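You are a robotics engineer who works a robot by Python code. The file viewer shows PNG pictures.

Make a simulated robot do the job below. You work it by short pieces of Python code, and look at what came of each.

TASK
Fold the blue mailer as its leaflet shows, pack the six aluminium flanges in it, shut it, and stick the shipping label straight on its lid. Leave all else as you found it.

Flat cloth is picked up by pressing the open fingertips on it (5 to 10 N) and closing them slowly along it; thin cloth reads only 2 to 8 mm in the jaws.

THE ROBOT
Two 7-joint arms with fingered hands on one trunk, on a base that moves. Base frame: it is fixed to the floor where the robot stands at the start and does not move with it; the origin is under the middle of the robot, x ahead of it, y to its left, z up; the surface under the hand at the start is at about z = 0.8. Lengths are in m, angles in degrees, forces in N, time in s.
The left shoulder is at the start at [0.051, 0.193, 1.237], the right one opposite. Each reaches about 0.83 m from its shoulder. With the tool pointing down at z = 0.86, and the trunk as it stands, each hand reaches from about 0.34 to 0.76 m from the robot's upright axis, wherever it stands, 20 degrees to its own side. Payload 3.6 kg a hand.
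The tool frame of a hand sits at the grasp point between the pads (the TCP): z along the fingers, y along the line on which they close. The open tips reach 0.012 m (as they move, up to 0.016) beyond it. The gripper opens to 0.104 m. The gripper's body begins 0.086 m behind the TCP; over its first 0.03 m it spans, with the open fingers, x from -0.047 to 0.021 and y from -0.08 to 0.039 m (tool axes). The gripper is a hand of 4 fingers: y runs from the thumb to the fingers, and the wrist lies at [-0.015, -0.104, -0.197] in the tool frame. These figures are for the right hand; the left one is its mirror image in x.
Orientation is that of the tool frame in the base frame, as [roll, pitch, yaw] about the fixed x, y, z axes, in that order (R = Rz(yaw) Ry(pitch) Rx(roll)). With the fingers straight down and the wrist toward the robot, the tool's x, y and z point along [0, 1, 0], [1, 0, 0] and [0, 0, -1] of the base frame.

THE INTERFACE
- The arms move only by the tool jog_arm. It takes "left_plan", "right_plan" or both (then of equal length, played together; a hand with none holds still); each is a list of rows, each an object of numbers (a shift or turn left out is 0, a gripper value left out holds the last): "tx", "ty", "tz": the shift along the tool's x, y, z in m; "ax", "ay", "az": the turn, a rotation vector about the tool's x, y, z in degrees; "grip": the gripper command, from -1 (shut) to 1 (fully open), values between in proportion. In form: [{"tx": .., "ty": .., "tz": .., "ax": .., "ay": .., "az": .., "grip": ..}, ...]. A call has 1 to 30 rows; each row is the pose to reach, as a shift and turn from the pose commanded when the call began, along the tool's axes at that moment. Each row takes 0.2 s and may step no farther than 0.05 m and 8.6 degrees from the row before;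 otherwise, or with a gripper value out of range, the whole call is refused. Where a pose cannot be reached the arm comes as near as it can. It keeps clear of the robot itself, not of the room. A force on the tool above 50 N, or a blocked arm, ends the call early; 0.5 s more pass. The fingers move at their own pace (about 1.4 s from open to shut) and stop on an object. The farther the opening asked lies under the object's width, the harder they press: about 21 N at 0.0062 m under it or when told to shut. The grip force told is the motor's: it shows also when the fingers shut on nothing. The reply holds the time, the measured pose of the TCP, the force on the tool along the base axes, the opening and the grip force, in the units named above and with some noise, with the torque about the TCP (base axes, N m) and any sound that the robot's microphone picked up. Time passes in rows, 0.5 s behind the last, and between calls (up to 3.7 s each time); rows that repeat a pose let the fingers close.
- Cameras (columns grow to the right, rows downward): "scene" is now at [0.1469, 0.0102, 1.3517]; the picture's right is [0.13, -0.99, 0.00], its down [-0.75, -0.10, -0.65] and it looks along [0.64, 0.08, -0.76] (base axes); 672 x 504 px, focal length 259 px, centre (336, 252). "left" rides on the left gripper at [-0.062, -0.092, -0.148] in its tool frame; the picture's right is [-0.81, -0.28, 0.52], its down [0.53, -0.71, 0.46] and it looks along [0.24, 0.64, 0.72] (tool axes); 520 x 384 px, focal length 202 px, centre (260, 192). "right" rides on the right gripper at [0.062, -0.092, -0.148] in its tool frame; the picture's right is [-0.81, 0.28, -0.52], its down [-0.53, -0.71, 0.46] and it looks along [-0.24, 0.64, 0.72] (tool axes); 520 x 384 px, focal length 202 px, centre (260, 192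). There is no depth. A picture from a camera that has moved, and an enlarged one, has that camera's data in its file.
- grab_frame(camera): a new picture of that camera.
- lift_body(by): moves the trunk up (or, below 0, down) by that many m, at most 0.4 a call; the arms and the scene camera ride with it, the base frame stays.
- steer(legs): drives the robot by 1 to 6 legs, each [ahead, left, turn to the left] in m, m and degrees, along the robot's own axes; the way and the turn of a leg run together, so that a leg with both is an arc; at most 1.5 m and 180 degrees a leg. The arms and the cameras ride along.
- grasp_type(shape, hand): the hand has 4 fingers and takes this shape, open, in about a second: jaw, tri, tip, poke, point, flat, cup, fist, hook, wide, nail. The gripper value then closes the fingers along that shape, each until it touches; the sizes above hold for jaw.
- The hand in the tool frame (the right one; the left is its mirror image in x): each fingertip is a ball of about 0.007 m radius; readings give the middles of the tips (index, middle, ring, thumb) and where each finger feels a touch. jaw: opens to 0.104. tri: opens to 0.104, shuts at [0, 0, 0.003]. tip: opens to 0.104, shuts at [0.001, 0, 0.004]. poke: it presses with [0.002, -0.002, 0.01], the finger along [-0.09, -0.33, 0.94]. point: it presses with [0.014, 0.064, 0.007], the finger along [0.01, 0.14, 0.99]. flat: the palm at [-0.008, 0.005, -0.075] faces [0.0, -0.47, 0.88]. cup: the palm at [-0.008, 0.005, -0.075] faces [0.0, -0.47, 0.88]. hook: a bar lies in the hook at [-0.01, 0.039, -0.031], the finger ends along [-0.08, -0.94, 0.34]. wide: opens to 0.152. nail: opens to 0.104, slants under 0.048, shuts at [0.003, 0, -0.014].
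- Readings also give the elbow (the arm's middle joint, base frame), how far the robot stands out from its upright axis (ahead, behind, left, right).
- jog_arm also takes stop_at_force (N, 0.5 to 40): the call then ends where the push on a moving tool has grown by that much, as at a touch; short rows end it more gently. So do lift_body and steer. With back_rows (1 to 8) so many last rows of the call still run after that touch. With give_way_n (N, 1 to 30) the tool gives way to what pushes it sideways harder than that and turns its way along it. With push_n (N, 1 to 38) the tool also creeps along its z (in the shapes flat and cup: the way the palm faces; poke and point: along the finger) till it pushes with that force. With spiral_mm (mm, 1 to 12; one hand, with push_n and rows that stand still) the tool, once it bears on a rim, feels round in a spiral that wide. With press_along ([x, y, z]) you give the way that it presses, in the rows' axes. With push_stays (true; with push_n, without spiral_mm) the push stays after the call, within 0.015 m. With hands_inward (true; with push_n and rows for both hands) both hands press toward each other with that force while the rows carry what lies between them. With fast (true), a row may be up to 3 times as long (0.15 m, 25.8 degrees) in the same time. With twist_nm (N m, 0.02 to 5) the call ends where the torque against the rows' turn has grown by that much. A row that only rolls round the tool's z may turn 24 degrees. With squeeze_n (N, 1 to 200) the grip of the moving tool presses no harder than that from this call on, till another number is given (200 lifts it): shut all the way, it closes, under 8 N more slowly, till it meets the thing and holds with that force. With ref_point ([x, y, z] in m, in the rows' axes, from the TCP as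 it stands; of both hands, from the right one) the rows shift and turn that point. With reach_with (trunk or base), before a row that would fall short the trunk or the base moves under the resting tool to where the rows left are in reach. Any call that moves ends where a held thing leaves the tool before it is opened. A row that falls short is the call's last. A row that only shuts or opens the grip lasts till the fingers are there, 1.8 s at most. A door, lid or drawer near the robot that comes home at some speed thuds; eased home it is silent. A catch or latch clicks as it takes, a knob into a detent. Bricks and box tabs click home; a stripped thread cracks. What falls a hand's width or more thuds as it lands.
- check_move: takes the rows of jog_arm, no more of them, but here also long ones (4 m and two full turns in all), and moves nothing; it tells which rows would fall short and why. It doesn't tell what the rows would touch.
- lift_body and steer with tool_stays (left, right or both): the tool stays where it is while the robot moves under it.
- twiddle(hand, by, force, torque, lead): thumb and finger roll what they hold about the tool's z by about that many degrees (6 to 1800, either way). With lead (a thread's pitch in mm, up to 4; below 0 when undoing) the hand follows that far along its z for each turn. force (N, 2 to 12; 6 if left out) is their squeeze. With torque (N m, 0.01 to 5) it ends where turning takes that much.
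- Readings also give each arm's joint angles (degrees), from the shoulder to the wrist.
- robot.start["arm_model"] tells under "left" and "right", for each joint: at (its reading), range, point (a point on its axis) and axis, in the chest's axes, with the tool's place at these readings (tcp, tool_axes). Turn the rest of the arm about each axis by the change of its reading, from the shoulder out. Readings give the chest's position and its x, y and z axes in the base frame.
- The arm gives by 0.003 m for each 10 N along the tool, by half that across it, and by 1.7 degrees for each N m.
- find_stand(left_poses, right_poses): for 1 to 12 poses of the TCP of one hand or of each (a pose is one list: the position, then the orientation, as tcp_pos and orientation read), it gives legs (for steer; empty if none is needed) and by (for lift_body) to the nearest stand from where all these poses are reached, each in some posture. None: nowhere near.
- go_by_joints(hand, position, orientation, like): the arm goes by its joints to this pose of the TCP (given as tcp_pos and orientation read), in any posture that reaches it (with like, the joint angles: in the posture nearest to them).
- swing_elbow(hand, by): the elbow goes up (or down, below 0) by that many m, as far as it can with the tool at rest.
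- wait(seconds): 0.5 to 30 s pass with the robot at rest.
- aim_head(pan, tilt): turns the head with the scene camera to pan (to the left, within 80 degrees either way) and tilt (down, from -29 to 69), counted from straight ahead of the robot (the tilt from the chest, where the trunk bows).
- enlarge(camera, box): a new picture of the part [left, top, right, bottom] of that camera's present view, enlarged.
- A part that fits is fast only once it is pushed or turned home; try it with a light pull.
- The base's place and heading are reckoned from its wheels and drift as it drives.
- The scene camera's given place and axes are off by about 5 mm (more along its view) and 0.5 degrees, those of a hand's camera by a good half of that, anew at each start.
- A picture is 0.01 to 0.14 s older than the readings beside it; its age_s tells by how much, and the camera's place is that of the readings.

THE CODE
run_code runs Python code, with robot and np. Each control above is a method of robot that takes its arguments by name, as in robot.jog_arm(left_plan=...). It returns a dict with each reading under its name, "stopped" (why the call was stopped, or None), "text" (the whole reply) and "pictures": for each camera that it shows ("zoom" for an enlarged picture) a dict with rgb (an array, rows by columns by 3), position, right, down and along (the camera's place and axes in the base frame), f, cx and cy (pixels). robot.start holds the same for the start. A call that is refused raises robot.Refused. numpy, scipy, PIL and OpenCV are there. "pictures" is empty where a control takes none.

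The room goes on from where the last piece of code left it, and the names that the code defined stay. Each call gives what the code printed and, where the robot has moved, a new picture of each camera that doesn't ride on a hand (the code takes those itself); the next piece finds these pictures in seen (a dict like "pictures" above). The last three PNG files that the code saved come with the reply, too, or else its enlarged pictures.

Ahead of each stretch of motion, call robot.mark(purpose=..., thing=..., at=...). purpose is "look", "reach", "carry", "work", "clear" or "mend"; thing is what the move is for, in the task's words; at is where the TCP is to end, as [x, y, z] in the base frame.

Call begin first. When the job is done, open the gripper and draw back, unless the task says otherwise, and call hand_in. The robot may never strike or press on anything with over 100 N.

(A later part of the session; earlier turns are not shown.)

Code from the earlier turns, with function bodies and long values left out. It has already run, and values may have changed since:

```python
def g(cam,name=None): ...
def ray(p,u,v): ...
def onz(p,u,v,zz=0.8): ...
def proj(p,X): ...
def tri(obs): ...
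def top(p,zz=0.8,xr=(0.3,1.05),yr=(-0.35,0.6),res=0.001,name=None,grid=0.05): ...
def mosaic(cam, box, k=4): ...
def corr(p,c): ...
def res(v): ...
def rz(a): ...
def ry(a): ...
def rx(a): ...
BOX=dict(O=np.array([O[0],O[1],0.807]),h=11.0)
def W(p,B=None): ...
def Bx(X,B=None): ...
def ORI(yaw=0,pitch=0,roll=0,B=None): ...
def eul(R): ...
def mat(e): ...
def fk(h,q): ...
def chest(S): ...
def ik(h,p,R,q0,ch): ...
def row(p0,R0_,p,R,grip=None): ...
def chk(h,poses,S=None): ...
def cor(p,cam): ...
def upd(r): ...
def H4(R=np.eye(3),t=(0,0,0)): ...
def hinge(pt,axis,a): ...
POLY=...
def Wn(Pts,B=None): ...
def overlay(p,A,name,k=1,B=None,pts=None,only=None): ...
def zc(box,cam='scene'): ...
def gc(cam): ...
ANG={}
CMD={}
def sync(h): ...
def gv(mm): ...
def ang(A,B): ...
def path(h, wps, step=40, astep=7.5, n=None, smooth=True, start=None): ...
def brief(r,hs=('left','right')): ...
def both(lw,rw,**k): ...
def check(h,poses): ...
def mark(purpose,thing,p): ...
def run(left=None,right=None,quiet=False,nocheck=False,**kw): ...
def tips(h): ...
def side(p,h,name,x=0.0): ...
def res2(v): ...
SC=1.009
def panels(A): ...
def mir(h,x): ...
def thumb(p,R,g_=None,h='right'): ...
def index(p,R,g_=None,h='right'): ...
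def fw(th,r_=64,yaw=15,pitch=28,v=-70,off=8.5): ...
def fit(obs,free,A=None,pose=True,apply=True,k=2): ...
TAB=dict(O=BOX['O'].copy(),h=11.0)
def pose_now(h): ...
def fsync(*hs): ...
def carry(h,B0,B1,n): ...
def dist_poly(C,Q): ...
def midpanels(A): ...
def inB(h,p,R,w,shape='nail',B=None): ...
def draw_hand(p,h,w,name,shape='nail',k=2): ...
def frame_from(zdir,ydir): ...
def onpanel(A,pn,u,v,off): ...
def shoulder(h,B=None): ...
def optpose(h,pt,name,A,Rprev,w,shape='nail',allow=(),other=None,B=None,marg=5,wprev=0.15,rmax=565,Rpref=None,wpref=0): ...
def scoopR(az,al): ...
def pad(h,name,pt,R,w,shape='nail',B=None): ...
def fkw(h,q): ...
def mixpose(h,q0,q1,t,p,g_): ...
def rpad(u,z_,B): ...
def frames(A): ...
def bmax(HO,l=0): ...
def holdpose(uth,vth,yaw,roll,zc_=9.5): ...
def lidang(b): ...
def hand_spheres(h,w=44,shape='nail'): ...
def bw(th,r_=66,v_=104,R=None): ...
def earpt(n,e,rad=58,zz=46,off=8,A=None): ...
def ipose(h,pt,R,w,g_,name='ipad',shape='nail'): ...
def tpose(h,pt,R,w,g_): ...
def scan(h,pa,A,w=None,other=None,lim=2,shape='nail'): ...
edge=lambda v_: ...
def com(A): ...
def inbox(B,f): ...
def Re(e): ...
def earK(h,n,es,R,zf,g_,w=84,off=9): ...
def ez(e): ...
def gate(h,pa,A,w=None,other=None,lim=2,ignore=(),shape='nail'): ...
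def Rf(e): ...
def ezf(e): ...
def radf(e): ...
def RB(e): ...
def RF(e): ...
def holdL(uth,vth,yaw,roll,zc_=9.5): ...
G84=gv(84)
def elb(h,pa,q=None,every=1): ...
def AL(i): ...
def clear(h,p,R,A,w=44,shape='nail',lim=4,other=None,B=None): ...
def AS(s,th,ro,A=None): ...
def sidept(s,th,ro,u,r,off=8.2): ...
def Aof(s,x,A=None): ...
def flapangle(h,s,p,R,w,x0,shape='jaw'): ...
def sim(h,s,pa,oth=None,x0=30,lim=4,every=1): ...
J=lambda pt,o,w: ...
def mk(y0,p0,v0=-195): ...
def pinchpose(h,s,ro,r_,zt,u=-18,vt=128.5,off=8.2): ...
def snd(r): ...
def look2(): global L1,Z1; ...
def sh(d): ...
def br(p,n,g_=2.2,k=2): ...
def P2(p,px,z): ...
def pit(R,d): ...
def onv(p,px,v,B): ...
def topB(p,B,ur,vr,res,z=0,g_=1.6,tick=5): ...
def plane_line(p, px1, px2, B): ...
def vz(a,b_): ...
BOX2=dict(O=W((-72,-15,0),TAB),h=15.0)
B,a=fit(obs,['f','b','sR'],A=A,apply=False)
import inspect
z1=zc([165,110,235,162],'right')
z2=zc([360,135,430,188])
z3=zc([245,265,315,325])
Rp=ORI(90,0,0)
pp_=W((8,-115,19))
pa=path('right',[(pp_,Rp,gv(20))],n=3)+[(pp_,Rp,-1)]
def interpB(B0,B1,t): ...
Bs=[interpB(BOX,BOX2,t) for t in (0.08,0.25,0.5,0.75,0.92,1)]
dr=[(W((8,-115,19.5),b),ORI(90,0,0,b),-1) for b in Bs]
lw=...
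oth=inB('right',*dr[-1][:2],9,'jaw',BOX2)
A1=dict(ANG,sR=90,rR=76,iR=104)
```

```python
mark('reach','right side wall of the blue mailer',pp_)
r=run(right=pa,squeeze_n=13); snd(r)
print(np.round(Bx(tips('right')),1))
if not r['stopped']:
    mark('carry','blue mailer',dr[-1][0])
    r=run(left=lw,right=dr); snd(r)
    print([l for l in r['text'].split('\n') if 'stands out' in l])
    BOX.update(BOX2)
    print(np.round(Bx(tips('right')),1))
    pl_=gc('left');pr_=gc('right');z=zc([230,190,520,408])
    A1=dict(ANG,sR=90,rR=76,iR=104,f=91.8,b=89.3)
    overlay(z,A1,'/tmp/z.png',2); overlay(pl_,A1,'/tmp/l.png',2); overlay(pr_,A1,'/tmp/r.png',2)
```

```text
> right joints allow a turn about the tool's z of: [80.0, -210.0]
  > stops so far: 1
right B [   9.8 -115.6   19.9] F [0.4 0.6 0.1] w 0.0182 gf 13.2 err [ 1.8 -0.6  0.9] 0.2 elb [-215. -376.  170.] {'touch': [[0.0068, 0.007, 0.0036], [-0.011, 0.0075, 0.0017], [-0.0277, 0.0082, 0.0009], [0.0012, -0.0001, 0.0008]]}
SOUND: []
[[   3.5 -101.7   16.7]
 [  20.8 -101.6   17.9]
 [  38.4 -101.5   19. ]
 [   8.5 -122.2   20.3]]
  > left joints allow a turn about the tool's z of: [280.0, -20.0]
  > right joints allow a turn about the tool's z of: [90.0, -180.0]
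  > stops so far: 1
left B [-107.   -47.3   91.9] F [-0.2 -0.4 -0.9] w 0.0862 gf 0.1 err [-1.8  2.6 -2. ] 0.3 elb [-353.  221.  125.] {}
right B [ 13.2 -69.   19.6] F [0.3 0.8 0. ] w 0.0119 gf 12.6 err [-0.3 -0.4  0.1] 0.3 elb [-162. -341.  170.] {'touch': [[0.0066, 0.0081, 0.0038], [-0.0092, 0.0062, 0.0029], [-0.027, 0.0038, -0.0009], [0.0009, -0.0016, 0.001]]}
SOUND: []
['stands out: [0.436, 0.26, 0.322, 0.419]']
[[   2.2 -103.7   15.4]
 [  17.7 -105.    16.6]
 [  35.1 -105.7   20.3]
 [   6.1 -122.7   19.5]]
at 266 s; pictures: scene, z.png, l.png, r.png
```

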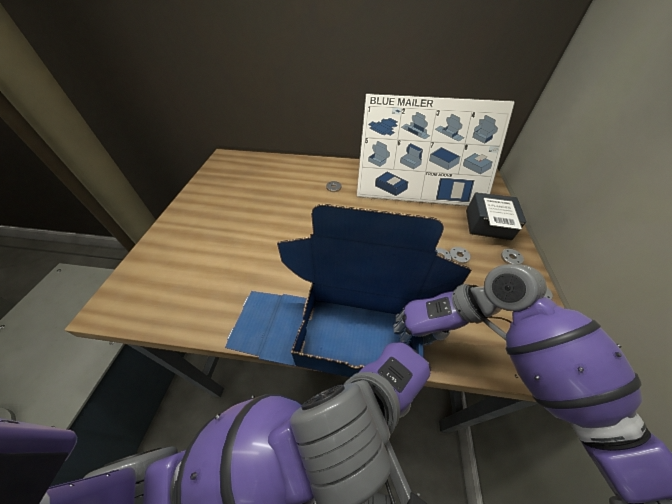

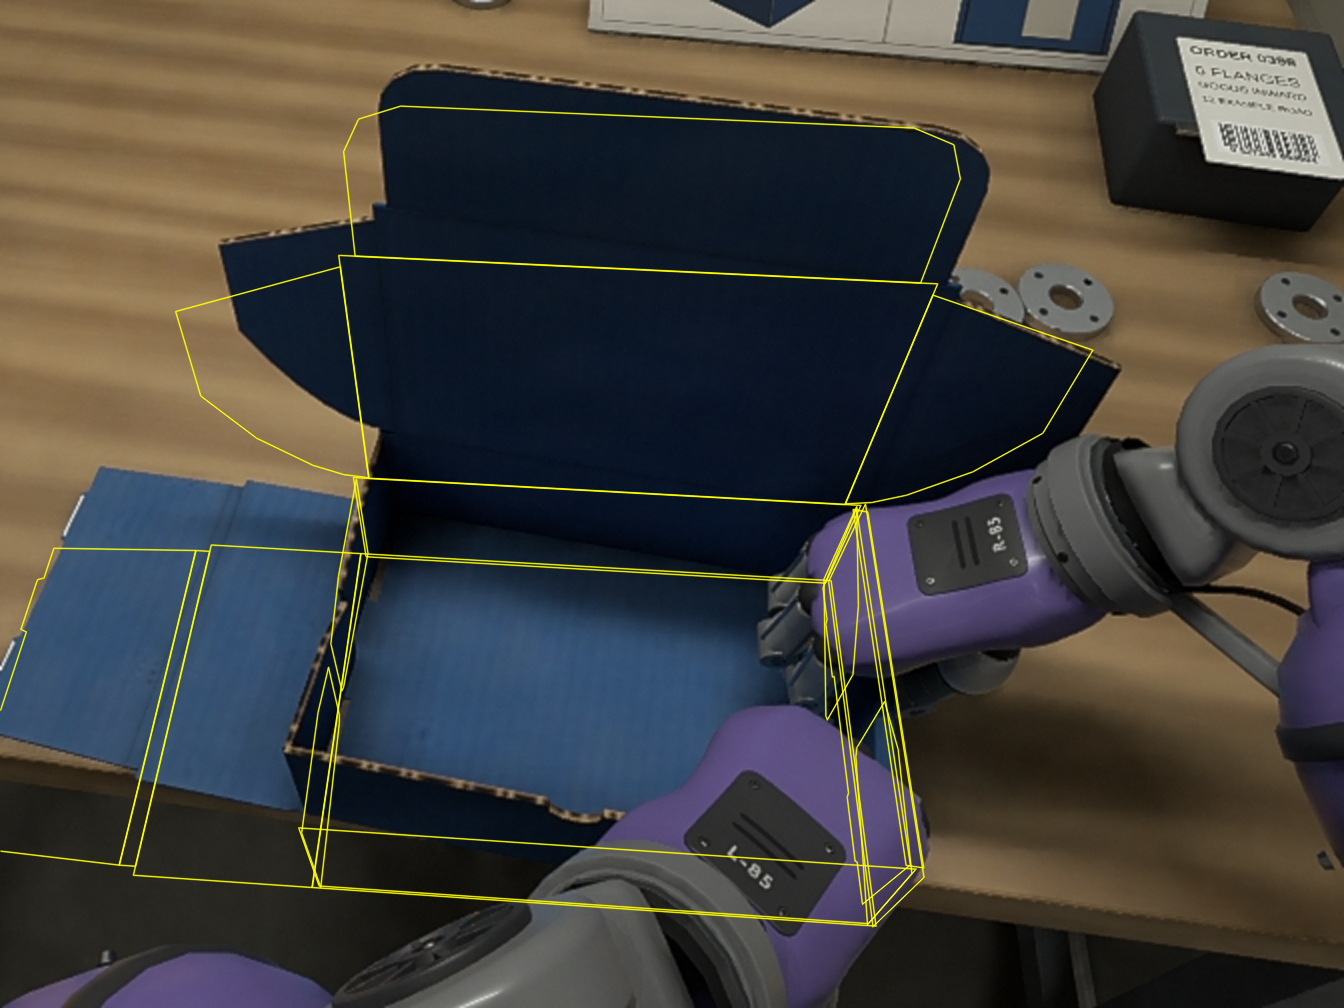

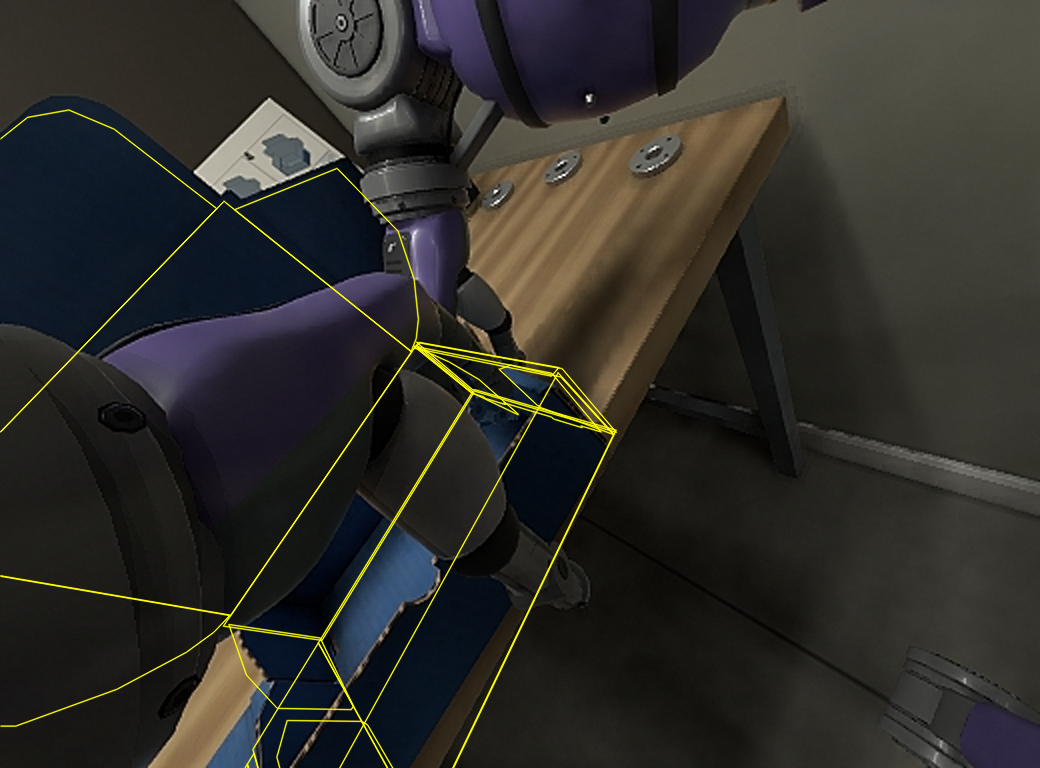

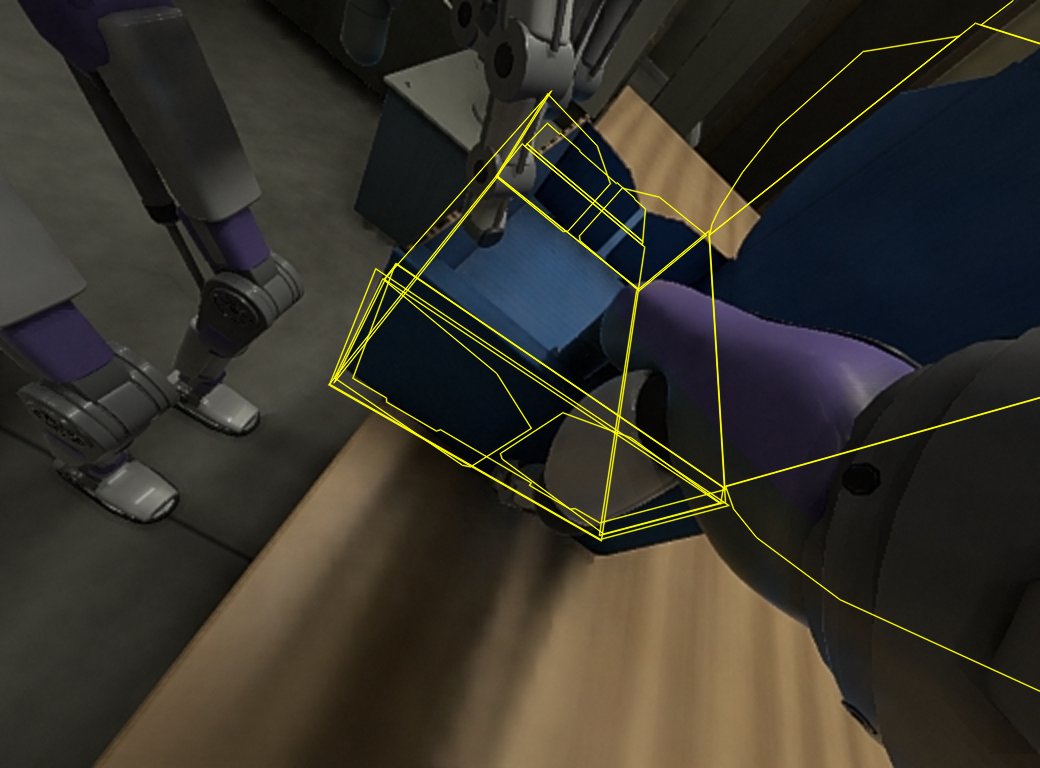

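```python
print({k:np.round(v,1).tolist() for k,v in midpanels(dict(A1,sL=0)).items() if k in('f','b','sL','sR','l','iL','rR')})
print(SC)
T_=frames(A1); print(T_.keys())
```

```text
{'f': [[-77.7, -115.0, -1.0], [-75.4, -115.0, 73.1], [-75.4, 115.0, 73.1], [-77.7, 115.0, -1.0]], 'b': [[77.7, -115.0, -1.0], [78.6, -115.0, 74.2], [78.6, 115.0, 74.2], [77.7, 115.0, -1.0]], 'l': [[78.6, -108.0, 74.2], [83.0, -108.0, 222.9], [83.0, 108.0, 222.9], [78.6, 108.0, 74.2]], 'sL': [[-77.7, 117.8, -1.0], [-77.7, 194.2, -1.0], [77.7, 194.2, -1.0], [77.7, 117.8, -1.0]], 'iL': [[-74.2, 201.3, -1.0], [-70.9, 273.4, -1.0], [-54.5, 273.4, -1.0], [-53.5, 276.5, -1.0], [-27.2, 276.5, -1.0], [-26.2, 273.4, -1.0], [26.2, 273.4, -1.0], [27.2, 276.5, -1.0], [53.5, 276.5, -1.0], [54.5, 273.4, -1.0], [70.9, 273.4, -1.0], [74.2, 201.3, -1.0]], 'sR': [[-77.7, -117.8, -1.0], [-77.7, -117.8, 75.5], [77.7, -117.8, 75.5], [77.7, -117.8, -1.0]], 'rR': [[-74.2, -117.8, 75.5], [-74.2, -110.9, 77.2], [74.2, -110.9, 77.2], [74.2, -117.8, 75.5]]}
1.009
dict_keys(['base', 'f', 'b', 'l', 't', 'eFL', 'eBL', 'wL', 'sL', 'rL', 'iL', 'eFR', 'eBR', 'wR', 'sR', 'rR', 'iR'])
at 266 s; pictures: none, as the robot has not moved
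```

```python
print({k:len(v) for k,v in POLY.items()}); print(POLY['f'],POLY['l'],POLY['sR'],POLY['rR'])
def V(p,pn,i,px): return (p,pn,POLY[pn][i],px)
br(pr_,'/tmp/r.png',2.5,2)
z1=zc([175,95,255,155],'right'); br(z1,'/tmp/z1.png',2.5,2)
br(z,'/tmp/z.png',1.5,2)
```

```text
{'base': 4, 'f': 4, 'b': 4, 'l': 4, 't': 8, 'eFL': 6, 'eBL': 6, 'wL': 7, 'sL': 4, 'rL': 4, 'iL': 12, 'eFR': 6, 'eBR': 6, 'wR': 7, 'sR': 4, 'rR': 4, 'iR': 12}
[(-77, -114), (-150.5, -114), (-150.5, 114), (-77, 114)] [(151.5, -107), (299, -107), (299, 107), (151.5, 107)] [(-77, -116.7), (-77, -192.5), (77, -192.5), (77, -116.7)] [(-73.5, -192.5), (-73.5, -199.5), (73.5, -199.5), (73.5, -192.5)]
at 266 s; pictures: r.png, z1.png, z.png
```

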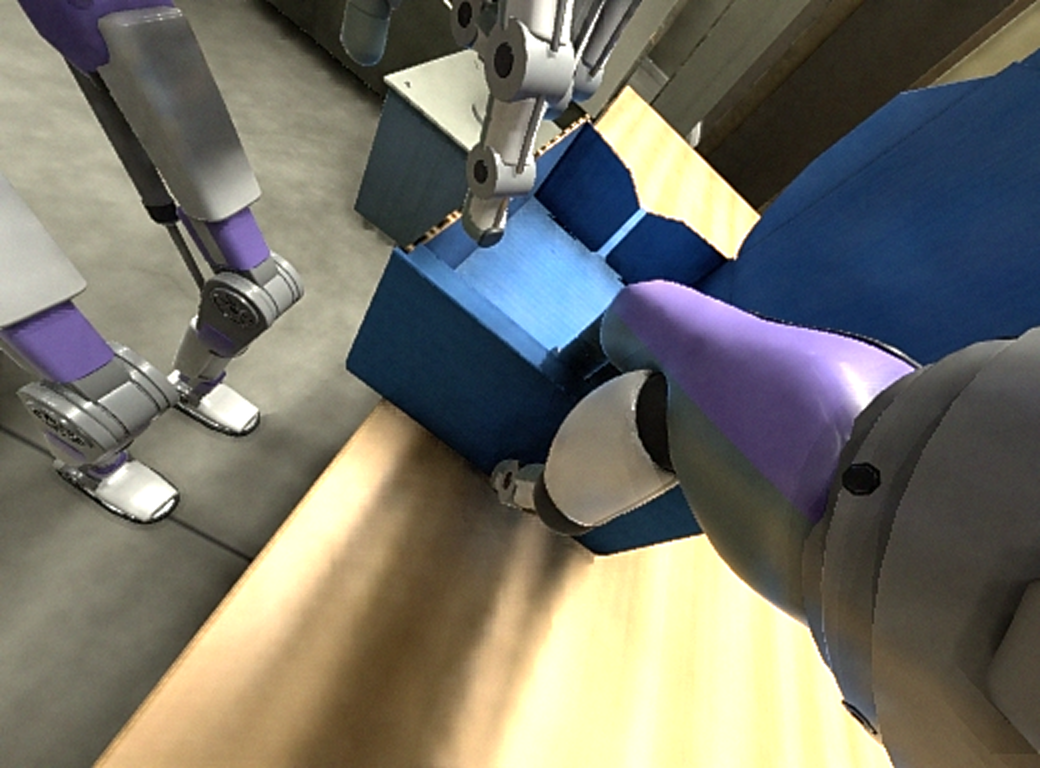

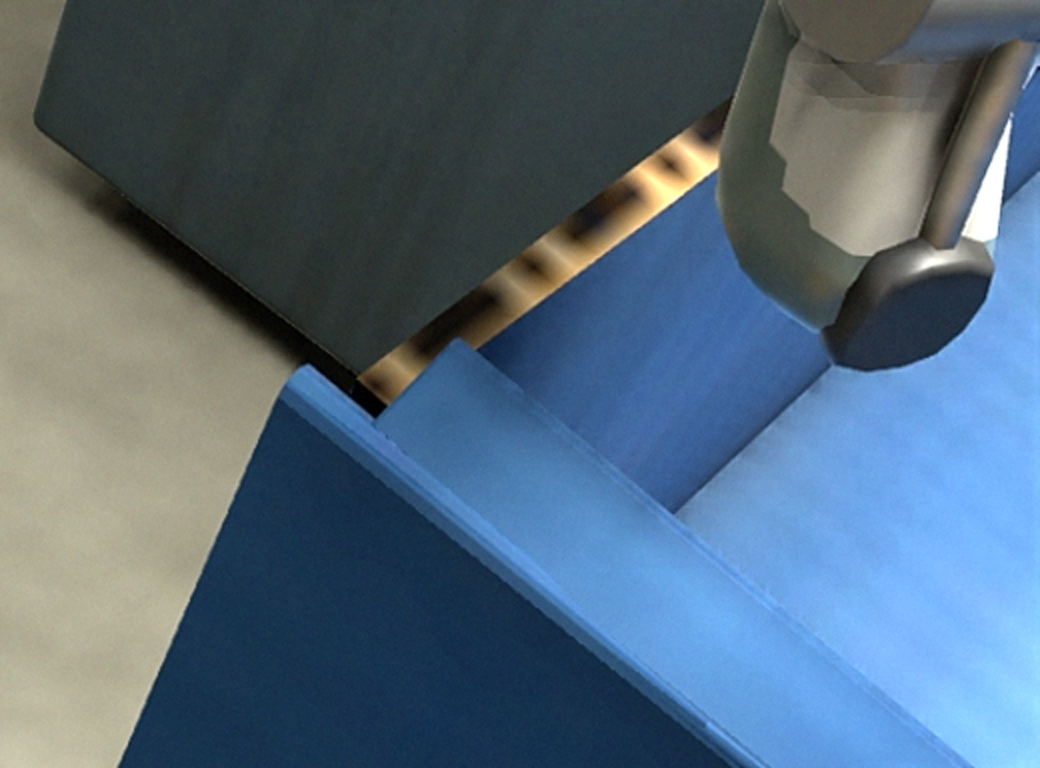

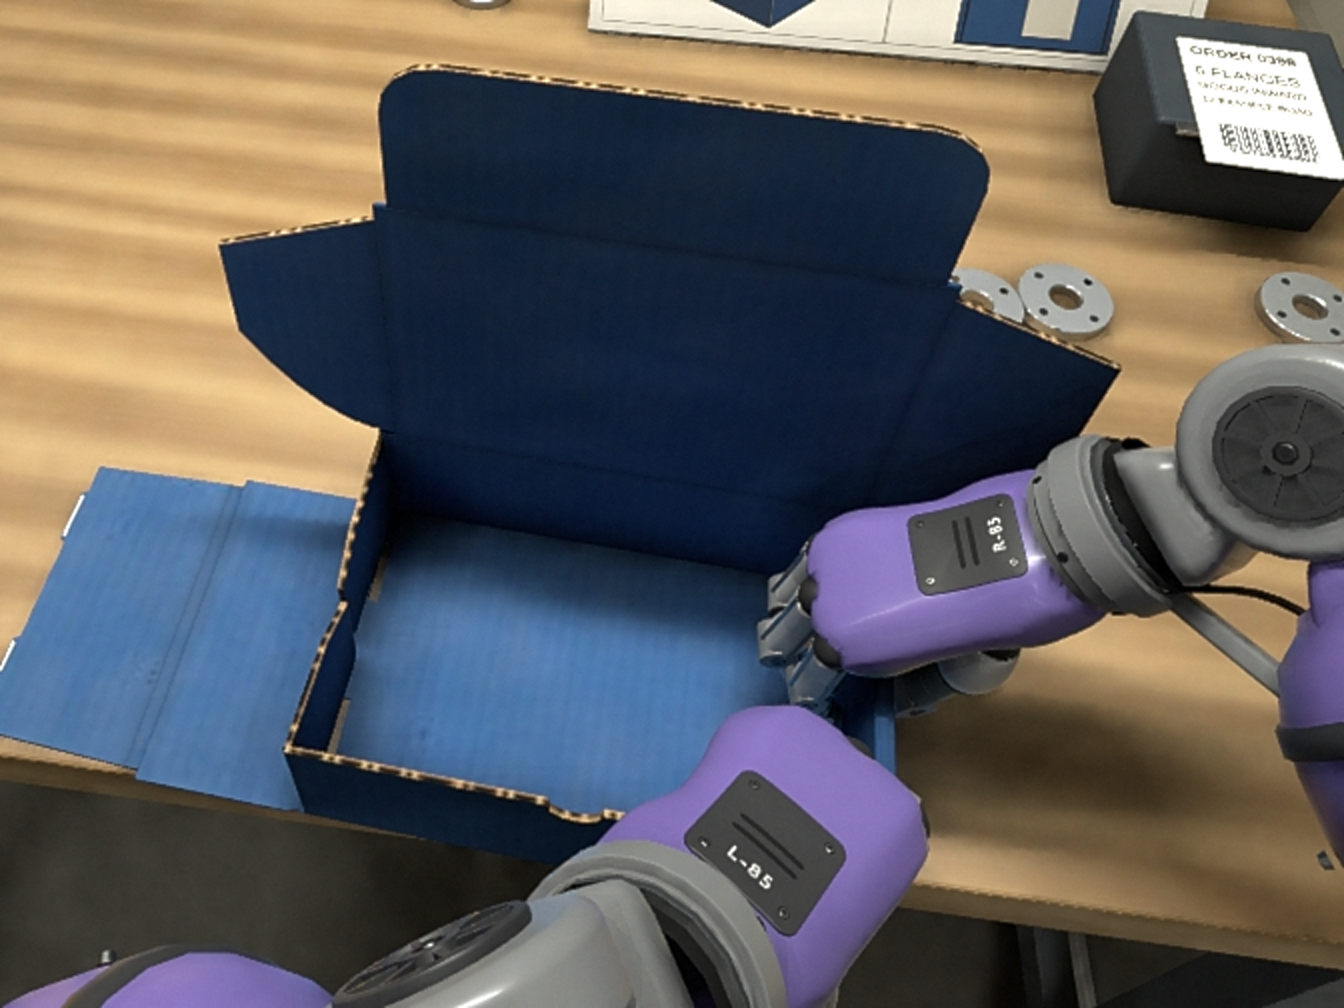

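```python
obs=[V(z,'sL',1,(134,778)),V(z,'sL',2,(247,481)),V(z,'iL',10,(99,467)),V(z,'f',2,(287,749)),V(z,'l',2,(373,205)),V(z,'l',1,(959,282)),
     V(pr_,'sR',1,(394,248)),V(pr_,'sR',0,(347,367)),V(pr_,'sR',3,(595,555)),V(z1,'sR',1,(297,372)),V(z1,'f',1,(372,391)),V(pr_,'f',2,(587,117))]
B,a=fit(obs,['f','b','l','sR','sL'],A=A1,apply=False)
print(Bx(B['O'],TAB))
BOX.update(B); A1=a
overlay(z,a,'/tmp/z.png',2); overlay(pr_,a,'/tmp/r.png',2)
print(np.round(Bx(tips('right')),1)); print(np.round(Bx(tips('left')),1))
```

```text
shift [14.5  1.5  0. ] h 7.7 {'f': np.float64(91.2), 'b': np.float64(92.8), 'l': np.float64(-6.3), 'sR': np.float64(89.8), 'sL': np.float64(-0.2)} res mm [ 0.3 -0.1 -0.8 -0.2  0.1  0.1 -0.6 -0.2  0.8 -0.9  0.4  1.1  0.4  0.4 -0.6 -0.8  1.  -1.3  0.1  0.3 -1.2  1.9 -0.1 -0.4]
[-57.6501 -12.5193   0.    ]
[[   1.2 -105.9   15.4]
 [  16.7 -105.2   16.6]
 [  34.1 -103.7   20.3]
 [   7.5 -124.3   19.5]]
[[ -64.5  -99.1   92.5]
 [-108.5  -59.9  138.1]
 [-102.4  -44.1  146.9]
 [-148.2  -44.6   84. ]]
at 266 s; pictures: z.png, r.png
```

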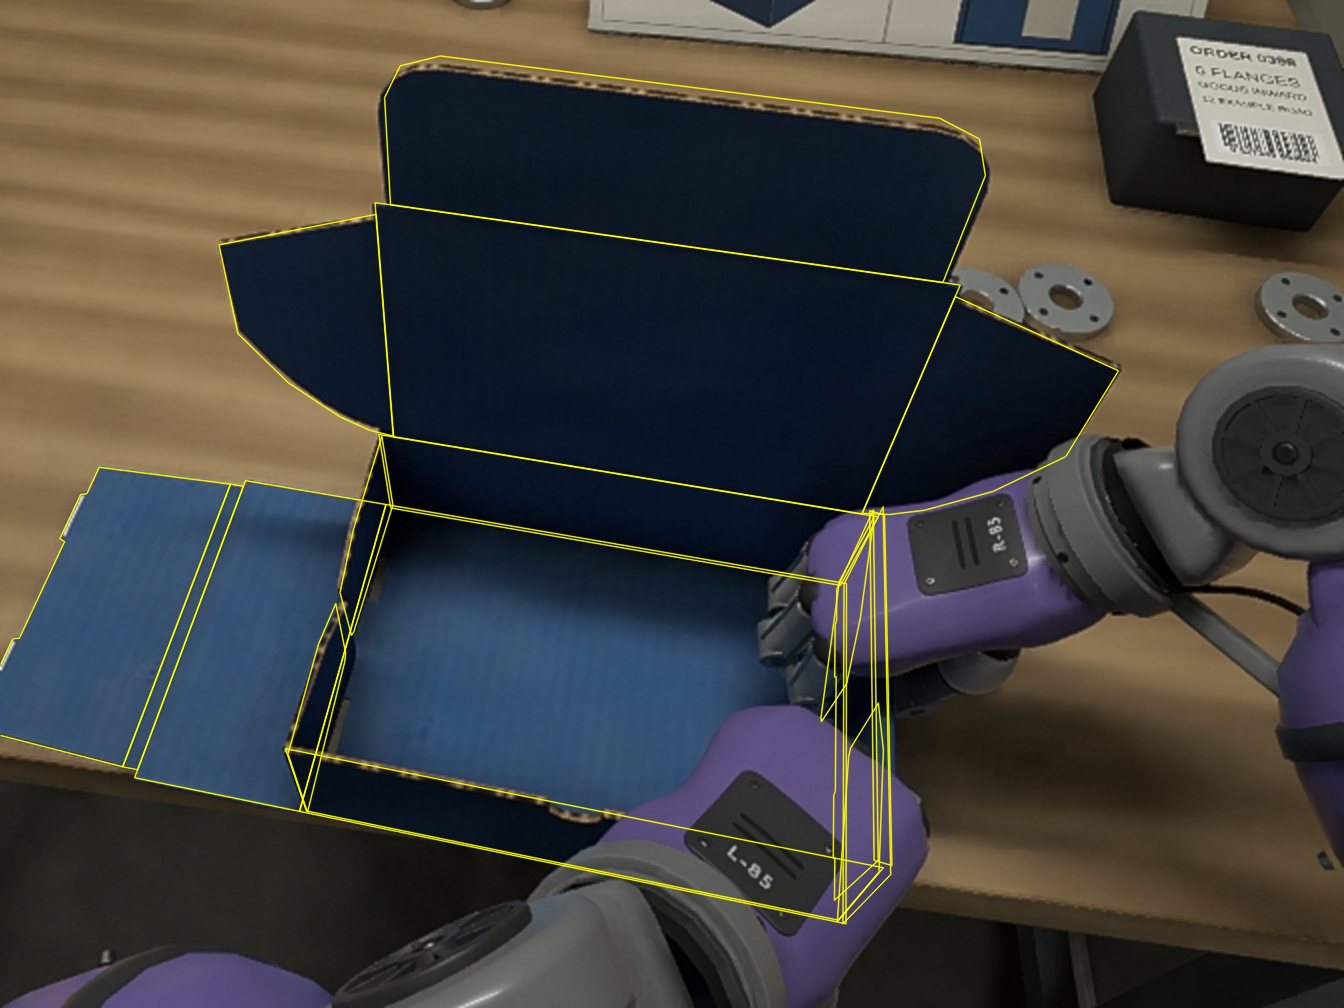

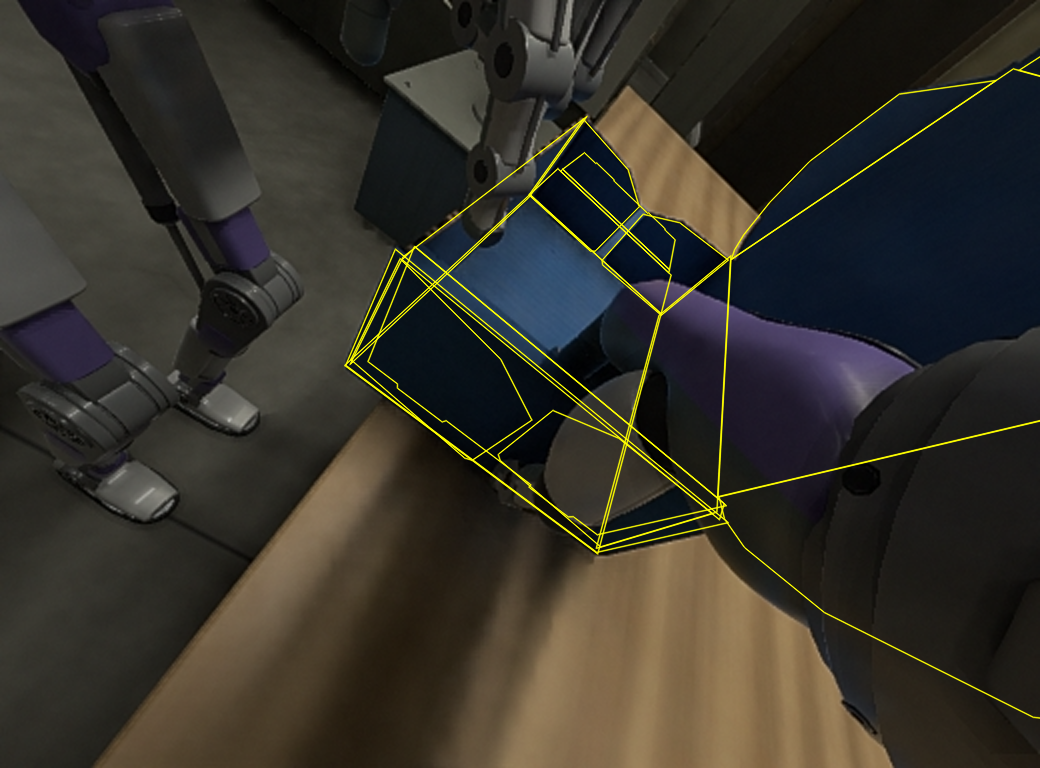

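```python
RL=ORI(-38,6,0)
LP=lambda pt:ipose('left',pt,RL,84,G84)
pa=path('left',[LP((-61,-92,80)),LP((-63,-92,69)),LP((-69.5,-92,69))],n=5)
mark('work','front wall of the blue mailer',pa[-1][0])
r=run(left=pa); print(np.round(Bx(tips('left')),1))
z1=zc([175,95,255,155],'right'); br(z1,'/tmp/z1.png',2.5,2)
```

```text
> left joints allow a turn about the tool's z of: [280.0, -20.0]
  > stops so far: 1
left B [-108.8  -58.8   67.3] F [ 0.8  0.1 -0.7] w 0.0863 gf 0.0 err [-1.4  2.3 -0.6] 0.5 elb [-302.  274.  135.] {'touch': [[-0.0046, 0.0453, -0.0016], None, None, None]}
[[ -69.3  -88.9   69.1]
 [-110.4  -46.2  113.5]
 [-103.1  -30.9  122.3]
 [-148.7  -27.7   59.3]]
at 268 s; pictures: scene, z1.png
```

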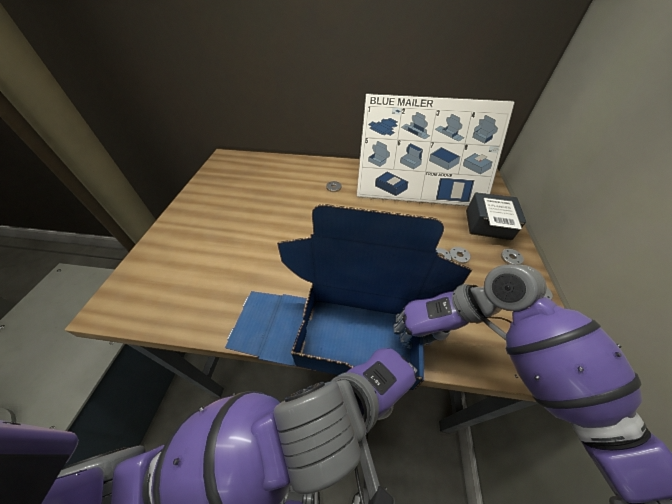

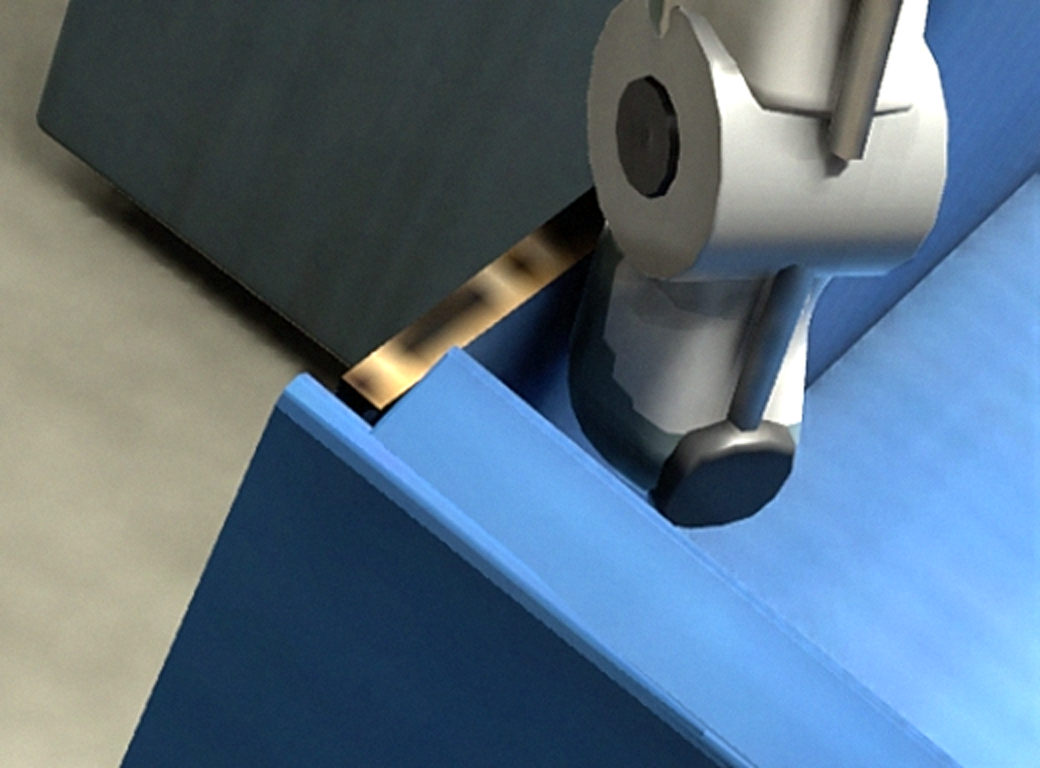

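```python
pa=[LP((-71,-92,69)),LP((-71,-92,69))]+path('left',[LP((-64,-93,76)),LP((-55,-99,90)),LP((-36,-112,89))],n=5,start=LP((-71,-92,69)))
mark('reach','right inner wall of the blue mailer',pa[-1][0])
r=run(left=pa); print(np.round(Bx(tips('left')),1))
z1=zc([175,95,295,185],'right'); br(z1,'/tmp/z1.png',2.5,2)
z2=zc([185,110,225,140],'right'); br(z2,'/tmp/z2.png',2.5,1)
```

```text
> left joints allow a turn about the tool's z of: [260.0, -30.0]
  > stops so far: 1
left B [-73.7 -79.7  88.7] F [-0.1 -0.3 -0.4] w 0.0845 gf 0.0 err [0.2 1.4 0.8] 0.4 elb [-266.  237.  133.] {}
[[ -34.5 -110.1   89.6]
 [ -75.2  -67.1  134.9]
 [ -67.8  -51.9  143.7]
 [-113.4  -48.4   80.8]]
at 270 s; pictures: scene, z1.png, z2.png
```

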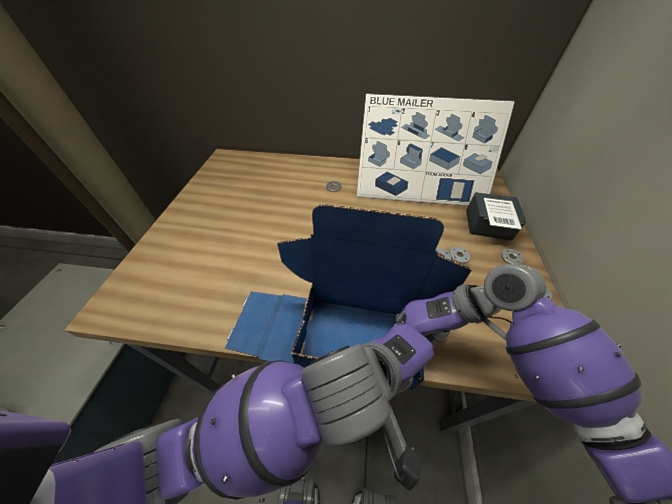

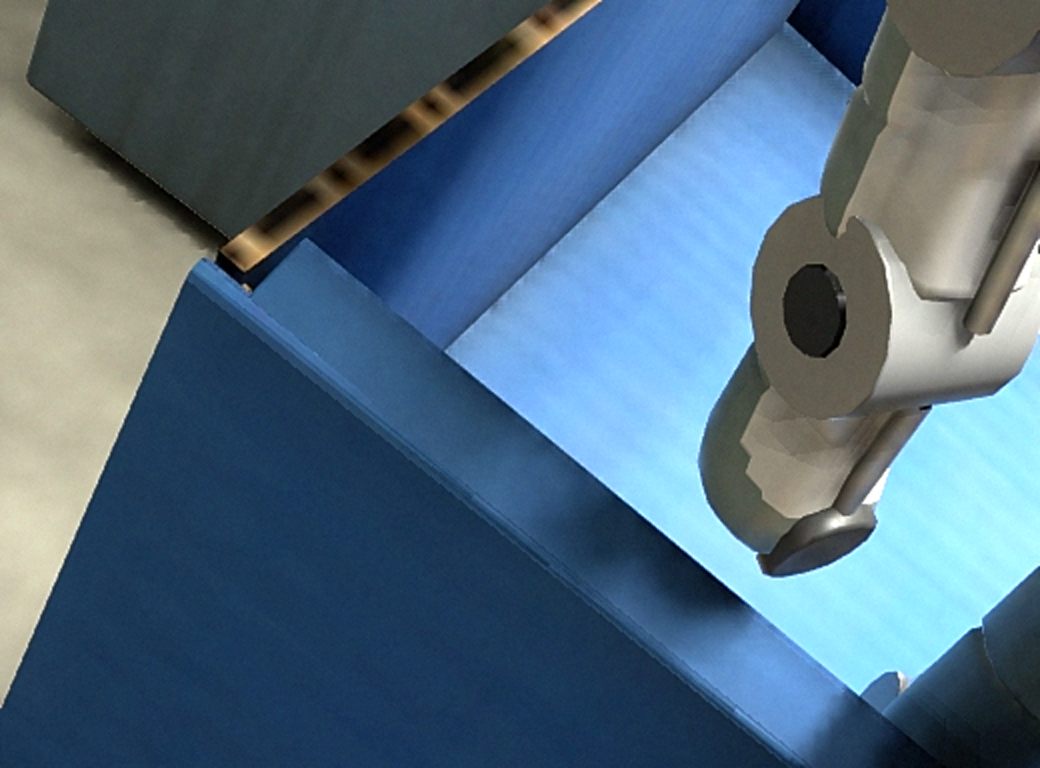

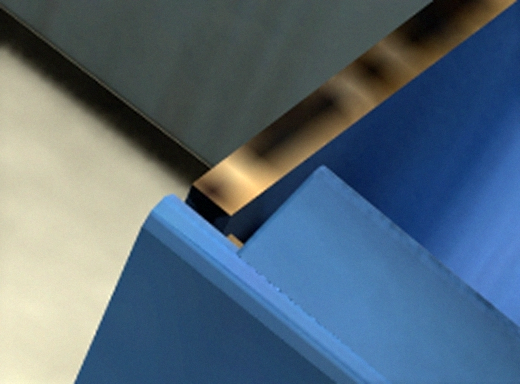

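```python
def strip_pic(name,box=[185,110,245,155]):
    q=zc(box,'right'); br(q,name,2.5,1); return q
q0=strip_pic('/tmp/q0.png')
pa=path('left',[LP((-36,-110.5,85))],n=1)
mark('work','right inner wall of the blue mailer',pa[-1][0])
dn=(CMD['left'][1].T@np.array([0,0,-1.])).tolist()
r=run(left=pa*6,push_n=36,push_stays=True,press_along=dn); snd(r)
print(np.round(Bx(tips('left')),1)); print(np.round(Bx(tips('right')),1)); brief(r,['right'])
q1=strip_pic('/tmp/q1.png')
z1=zc([175,95,295,185],'right'); br(z1,'/tmp/z1.png',2.5,2)
```

```text
> left joints allow a turn about the tool's z of: [260.0, -30.0]
  > stops so far: 1
left B [-76.6 -81.4  73.5] F [-10.2  -0.2  28.7] w 0.0871 gf 0.0 err [-2.1  0.5  8.7] 0.0 elb [-289.  255.  131.] {'mean force': [-8.34, 0.08, 22.31], 'touch': [[-0.0016, 0.0621, 0.007], None, None, None]}
SOUND: []
[[ -34.4 -116.9   80.6]
 [ -80.4  -66.4  118.8]
 [ -73.2  -50.9  127.2]
 [-114.3  -51.3   61.7]]
[[   1.4 -106.8   16.9]
 [  19.  -104.6   16.6]
 [  34.9 -104.    21.1]
 [   9.3 -125.    18.3]]
  > left joints allow a turn about the tool's z of: [260.0, -30.0]
  > stops so far: 1
right B [   9. -116.   20.] F [ 3.  -3.3 -0.7] w 0.0087 gf 13.1 err [0.6 0.4 0.5] 0.4 elb [-216. -348.  170.] {'mean force': [2.33, -2.27, -0.2], 'touch': [[0.0058, 0.0055, 0.004], [-0.0092, 0.0044, 0.0033], None, [0.0003, -0.0035, 0.0019]]}
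at 271 s; pictures: scene, q0.png, q1.png, z1.png
```

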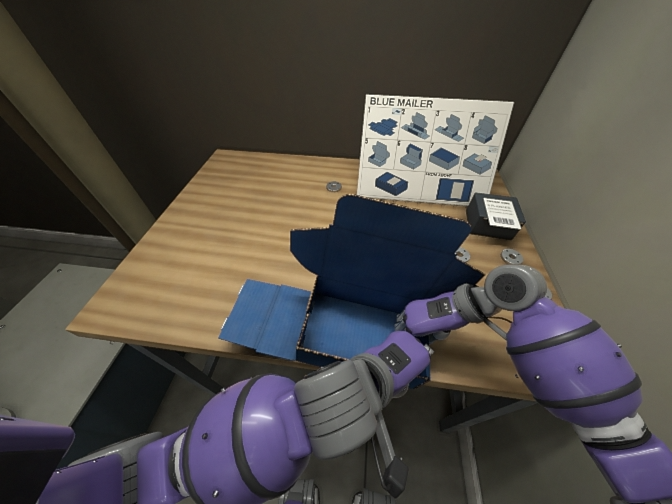

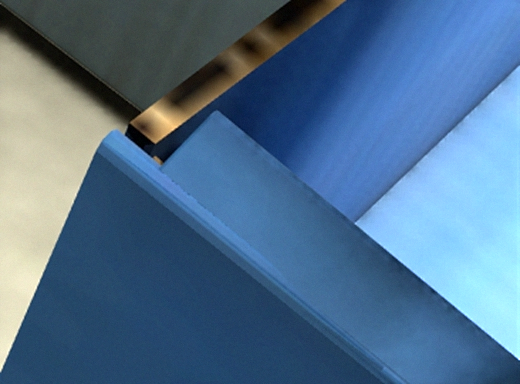

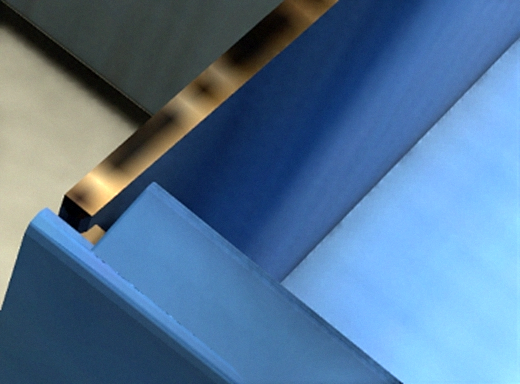

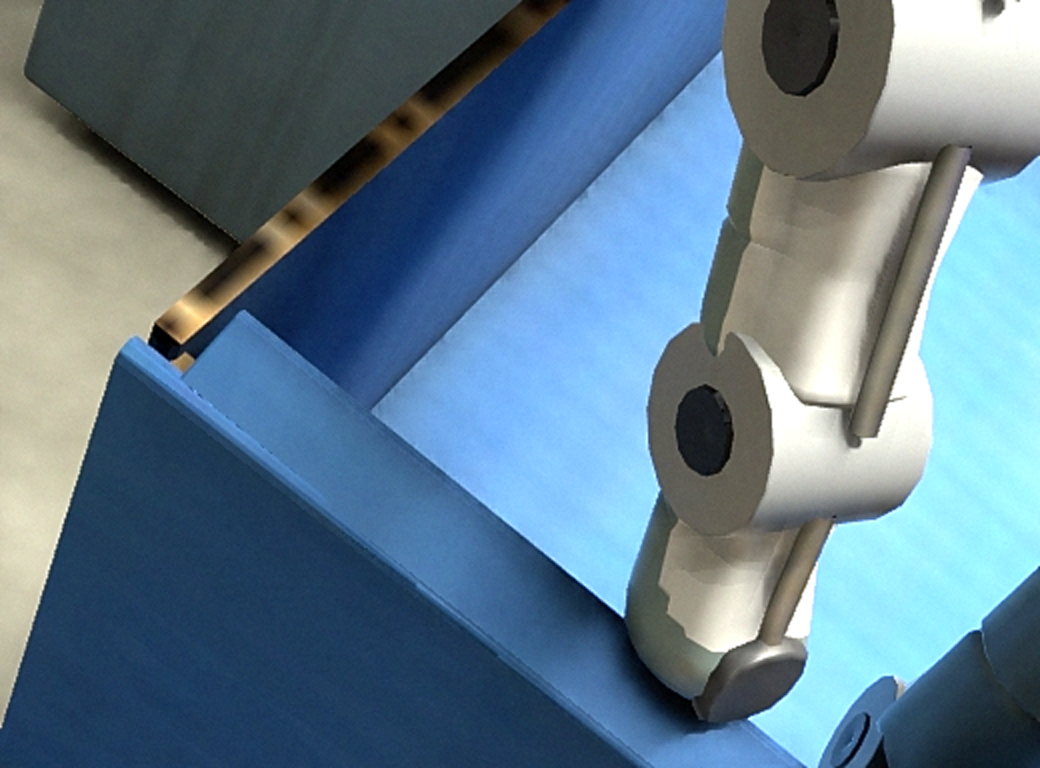

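```python
def lrows(ds,**kw):
    p,R=pose_now('left')
    rows=[dict(zip(('tx','ty','tz'),map(float,R.T@rz(BOX['h'])@np.array(d,float)/1000))) for d in ds]
    dn=(R.T@np.array([0,0,-1.])).tolist()
    r=upd(robot.jog_arm(left_plan=rows,press_along=dn,**kw)); sync('left'); brief(r); snd(r)
    print(np.round(Bx(tips('left')),1)[0], np.round(Bx(tips('right')),1).tolist()); return r
mark('mend','blue mailer',W((-78,-74,73)))
r=lrows([(-1,2,0),(-2,4,0),(-3,6,0),(-4,8,0),(-4,8,0),(-4,8,0)],push_n=36,push_stays=True)
q2=strip_pic('/tmp/q2.png')
z1=zc([175,95,295,185],'right'); br(z1,'/tmp/z1.png',2.5,2)
z=zc([230,190,520,408]); overlay(z,A1,'/tmp/z.png',1)
```

```text
> left joints allow a turn about the tool's z of: [270.0, -30.0]
  > stops so far: 1
left B [-77.6 -75.   71.8] F [-3.7 -1.6 35. ] w 0.0873 gf 0.1 err [0. 0. 0.] 0.0 elb [-295.  268.  136.] {'mean force': [-3.74, -2.49, 34.01], 'touch': [[0.0, 0.0604, 0.0081], None, None, None]}
right B [   9.7 -117.    20.9] F [2.2 0.6 0.3] w 0.0094 gf 13.0 err [ 1.4 -0.6  1.4] 0.4 elb [-219. -348.  168.] {'mean force': [2.36, 1.01, 0.12], 'touch': [[0.0055, 0.0068, 0.0041], [-0.0103, 0.0055, 0.0028], [-0.0261, 0.0039, 0.0001], [-0.0005, -0.0032, 0.002]]}
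SOUND: []
[ -34.4 -108.8   79.6] [[2.3, -105.8, 17.3], [19.1, -104.6, 17.2], [34.8, -104.0, 20.7], [10.4, -124.7, 18.7]]
at 273 s; pictures: scene, q2.png, z1.png, z.png
```

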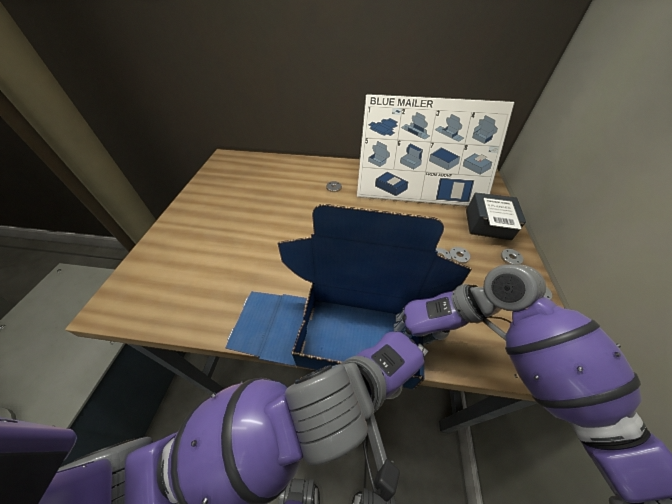

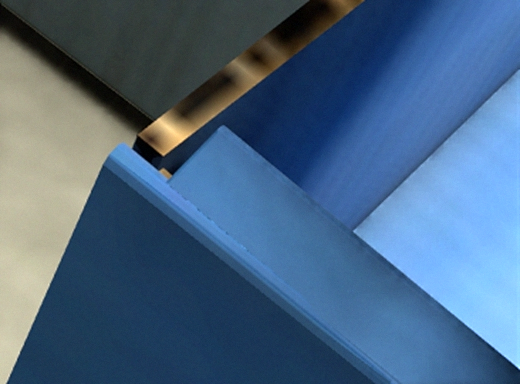

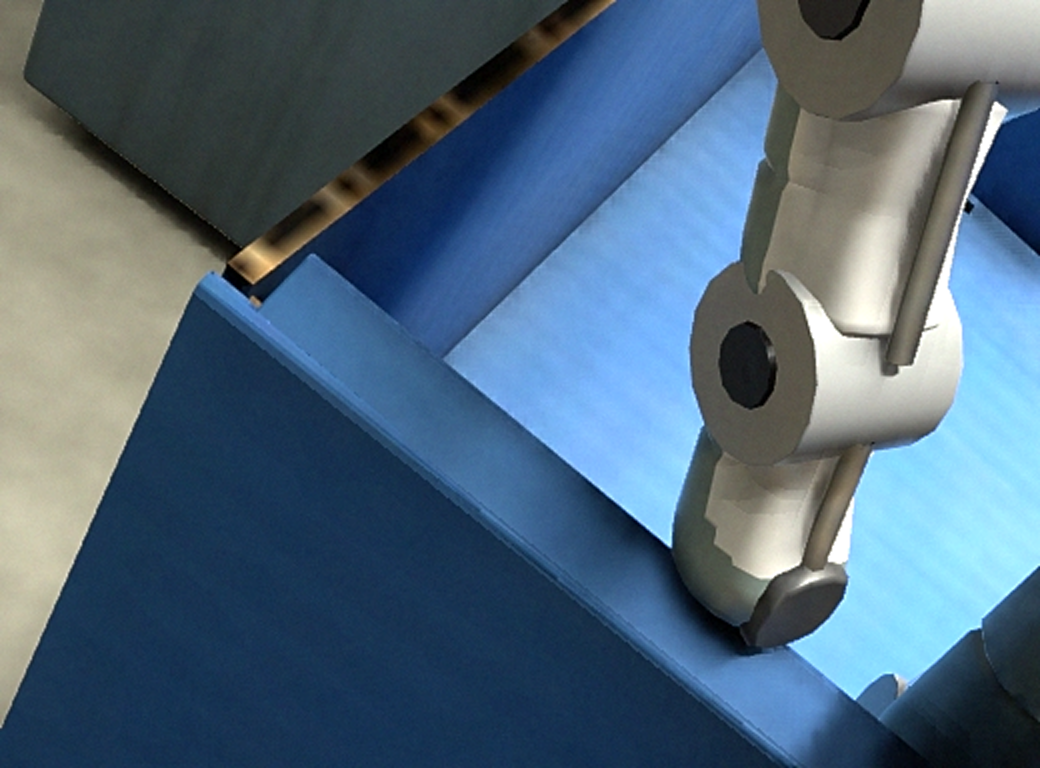

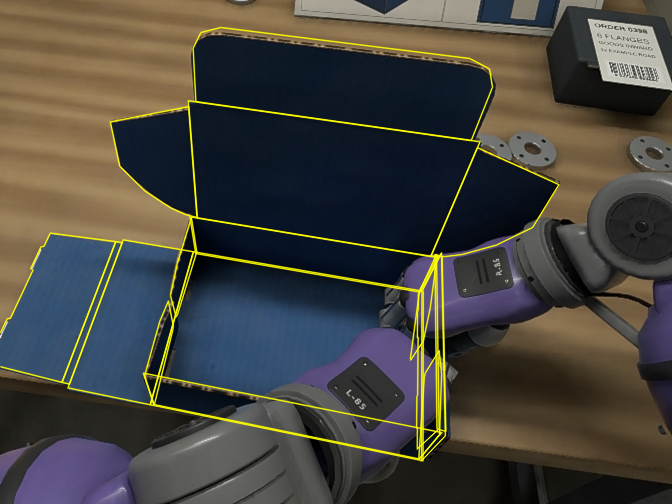

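```python
for tl in (0,7,14,20,25):
    t_=np.radians(tl)
    a0=np.array([-74.2,-117.8-1.2*np.sin(t_),74.7+1.2*np.cos(t_)]); d=np.array([0,np.cos(t_),np.sin(t_)])
    uv=proj(q2,np.array([W(a0+1.2*d),W(a0+7.6*d),W(a0+6.4*d)])); e=uv[1]-uv[0]
    print(tl,np.round(uv,0).tolist(),round(np.degrees(np.arctan2(-e[1],e[0])),1),round(np.linalg.norm(e),1))
uv=proj(q2,np.array([W((-76.5,-115,74.2)),W((-76.5,-90,74.2))]));e=uv[1]-uv[0];print(uv,np.degrees(np.arctan2(-e[1],e[0])))
q=zc([195,118,225,140],'right'); br(q,'/tmp/q.png',2.5,2)
pl_=gc('left'); br(pl_,'/tmp/l.png',2.5,2)
```

```text
0 [[173.0, 134.0], [219.0, 99.0], [210.0, 105.0]] 37.5 57.4
7 [[172.0, 134.0], [221.0, 92.0], [212.0, 99.0]] 40.6 64.2
14 [[172.0, 134.0], [223.0, 85.0], [214.0, 94.0]] 43.2 70.4
20 [[171.0, 134.0], [224.0, 80.0], [214.0, 90.0]] 45.1 75.0
25 [[170.0, 134.0], [224.0, 77.0], [214.0, 88.0]] 46.6 78.3
[[152.8832 120.1562]
 [315.8376  -1.684 ]] 36.78528126325994
at 273 s; pictures: q.png, l.png
```

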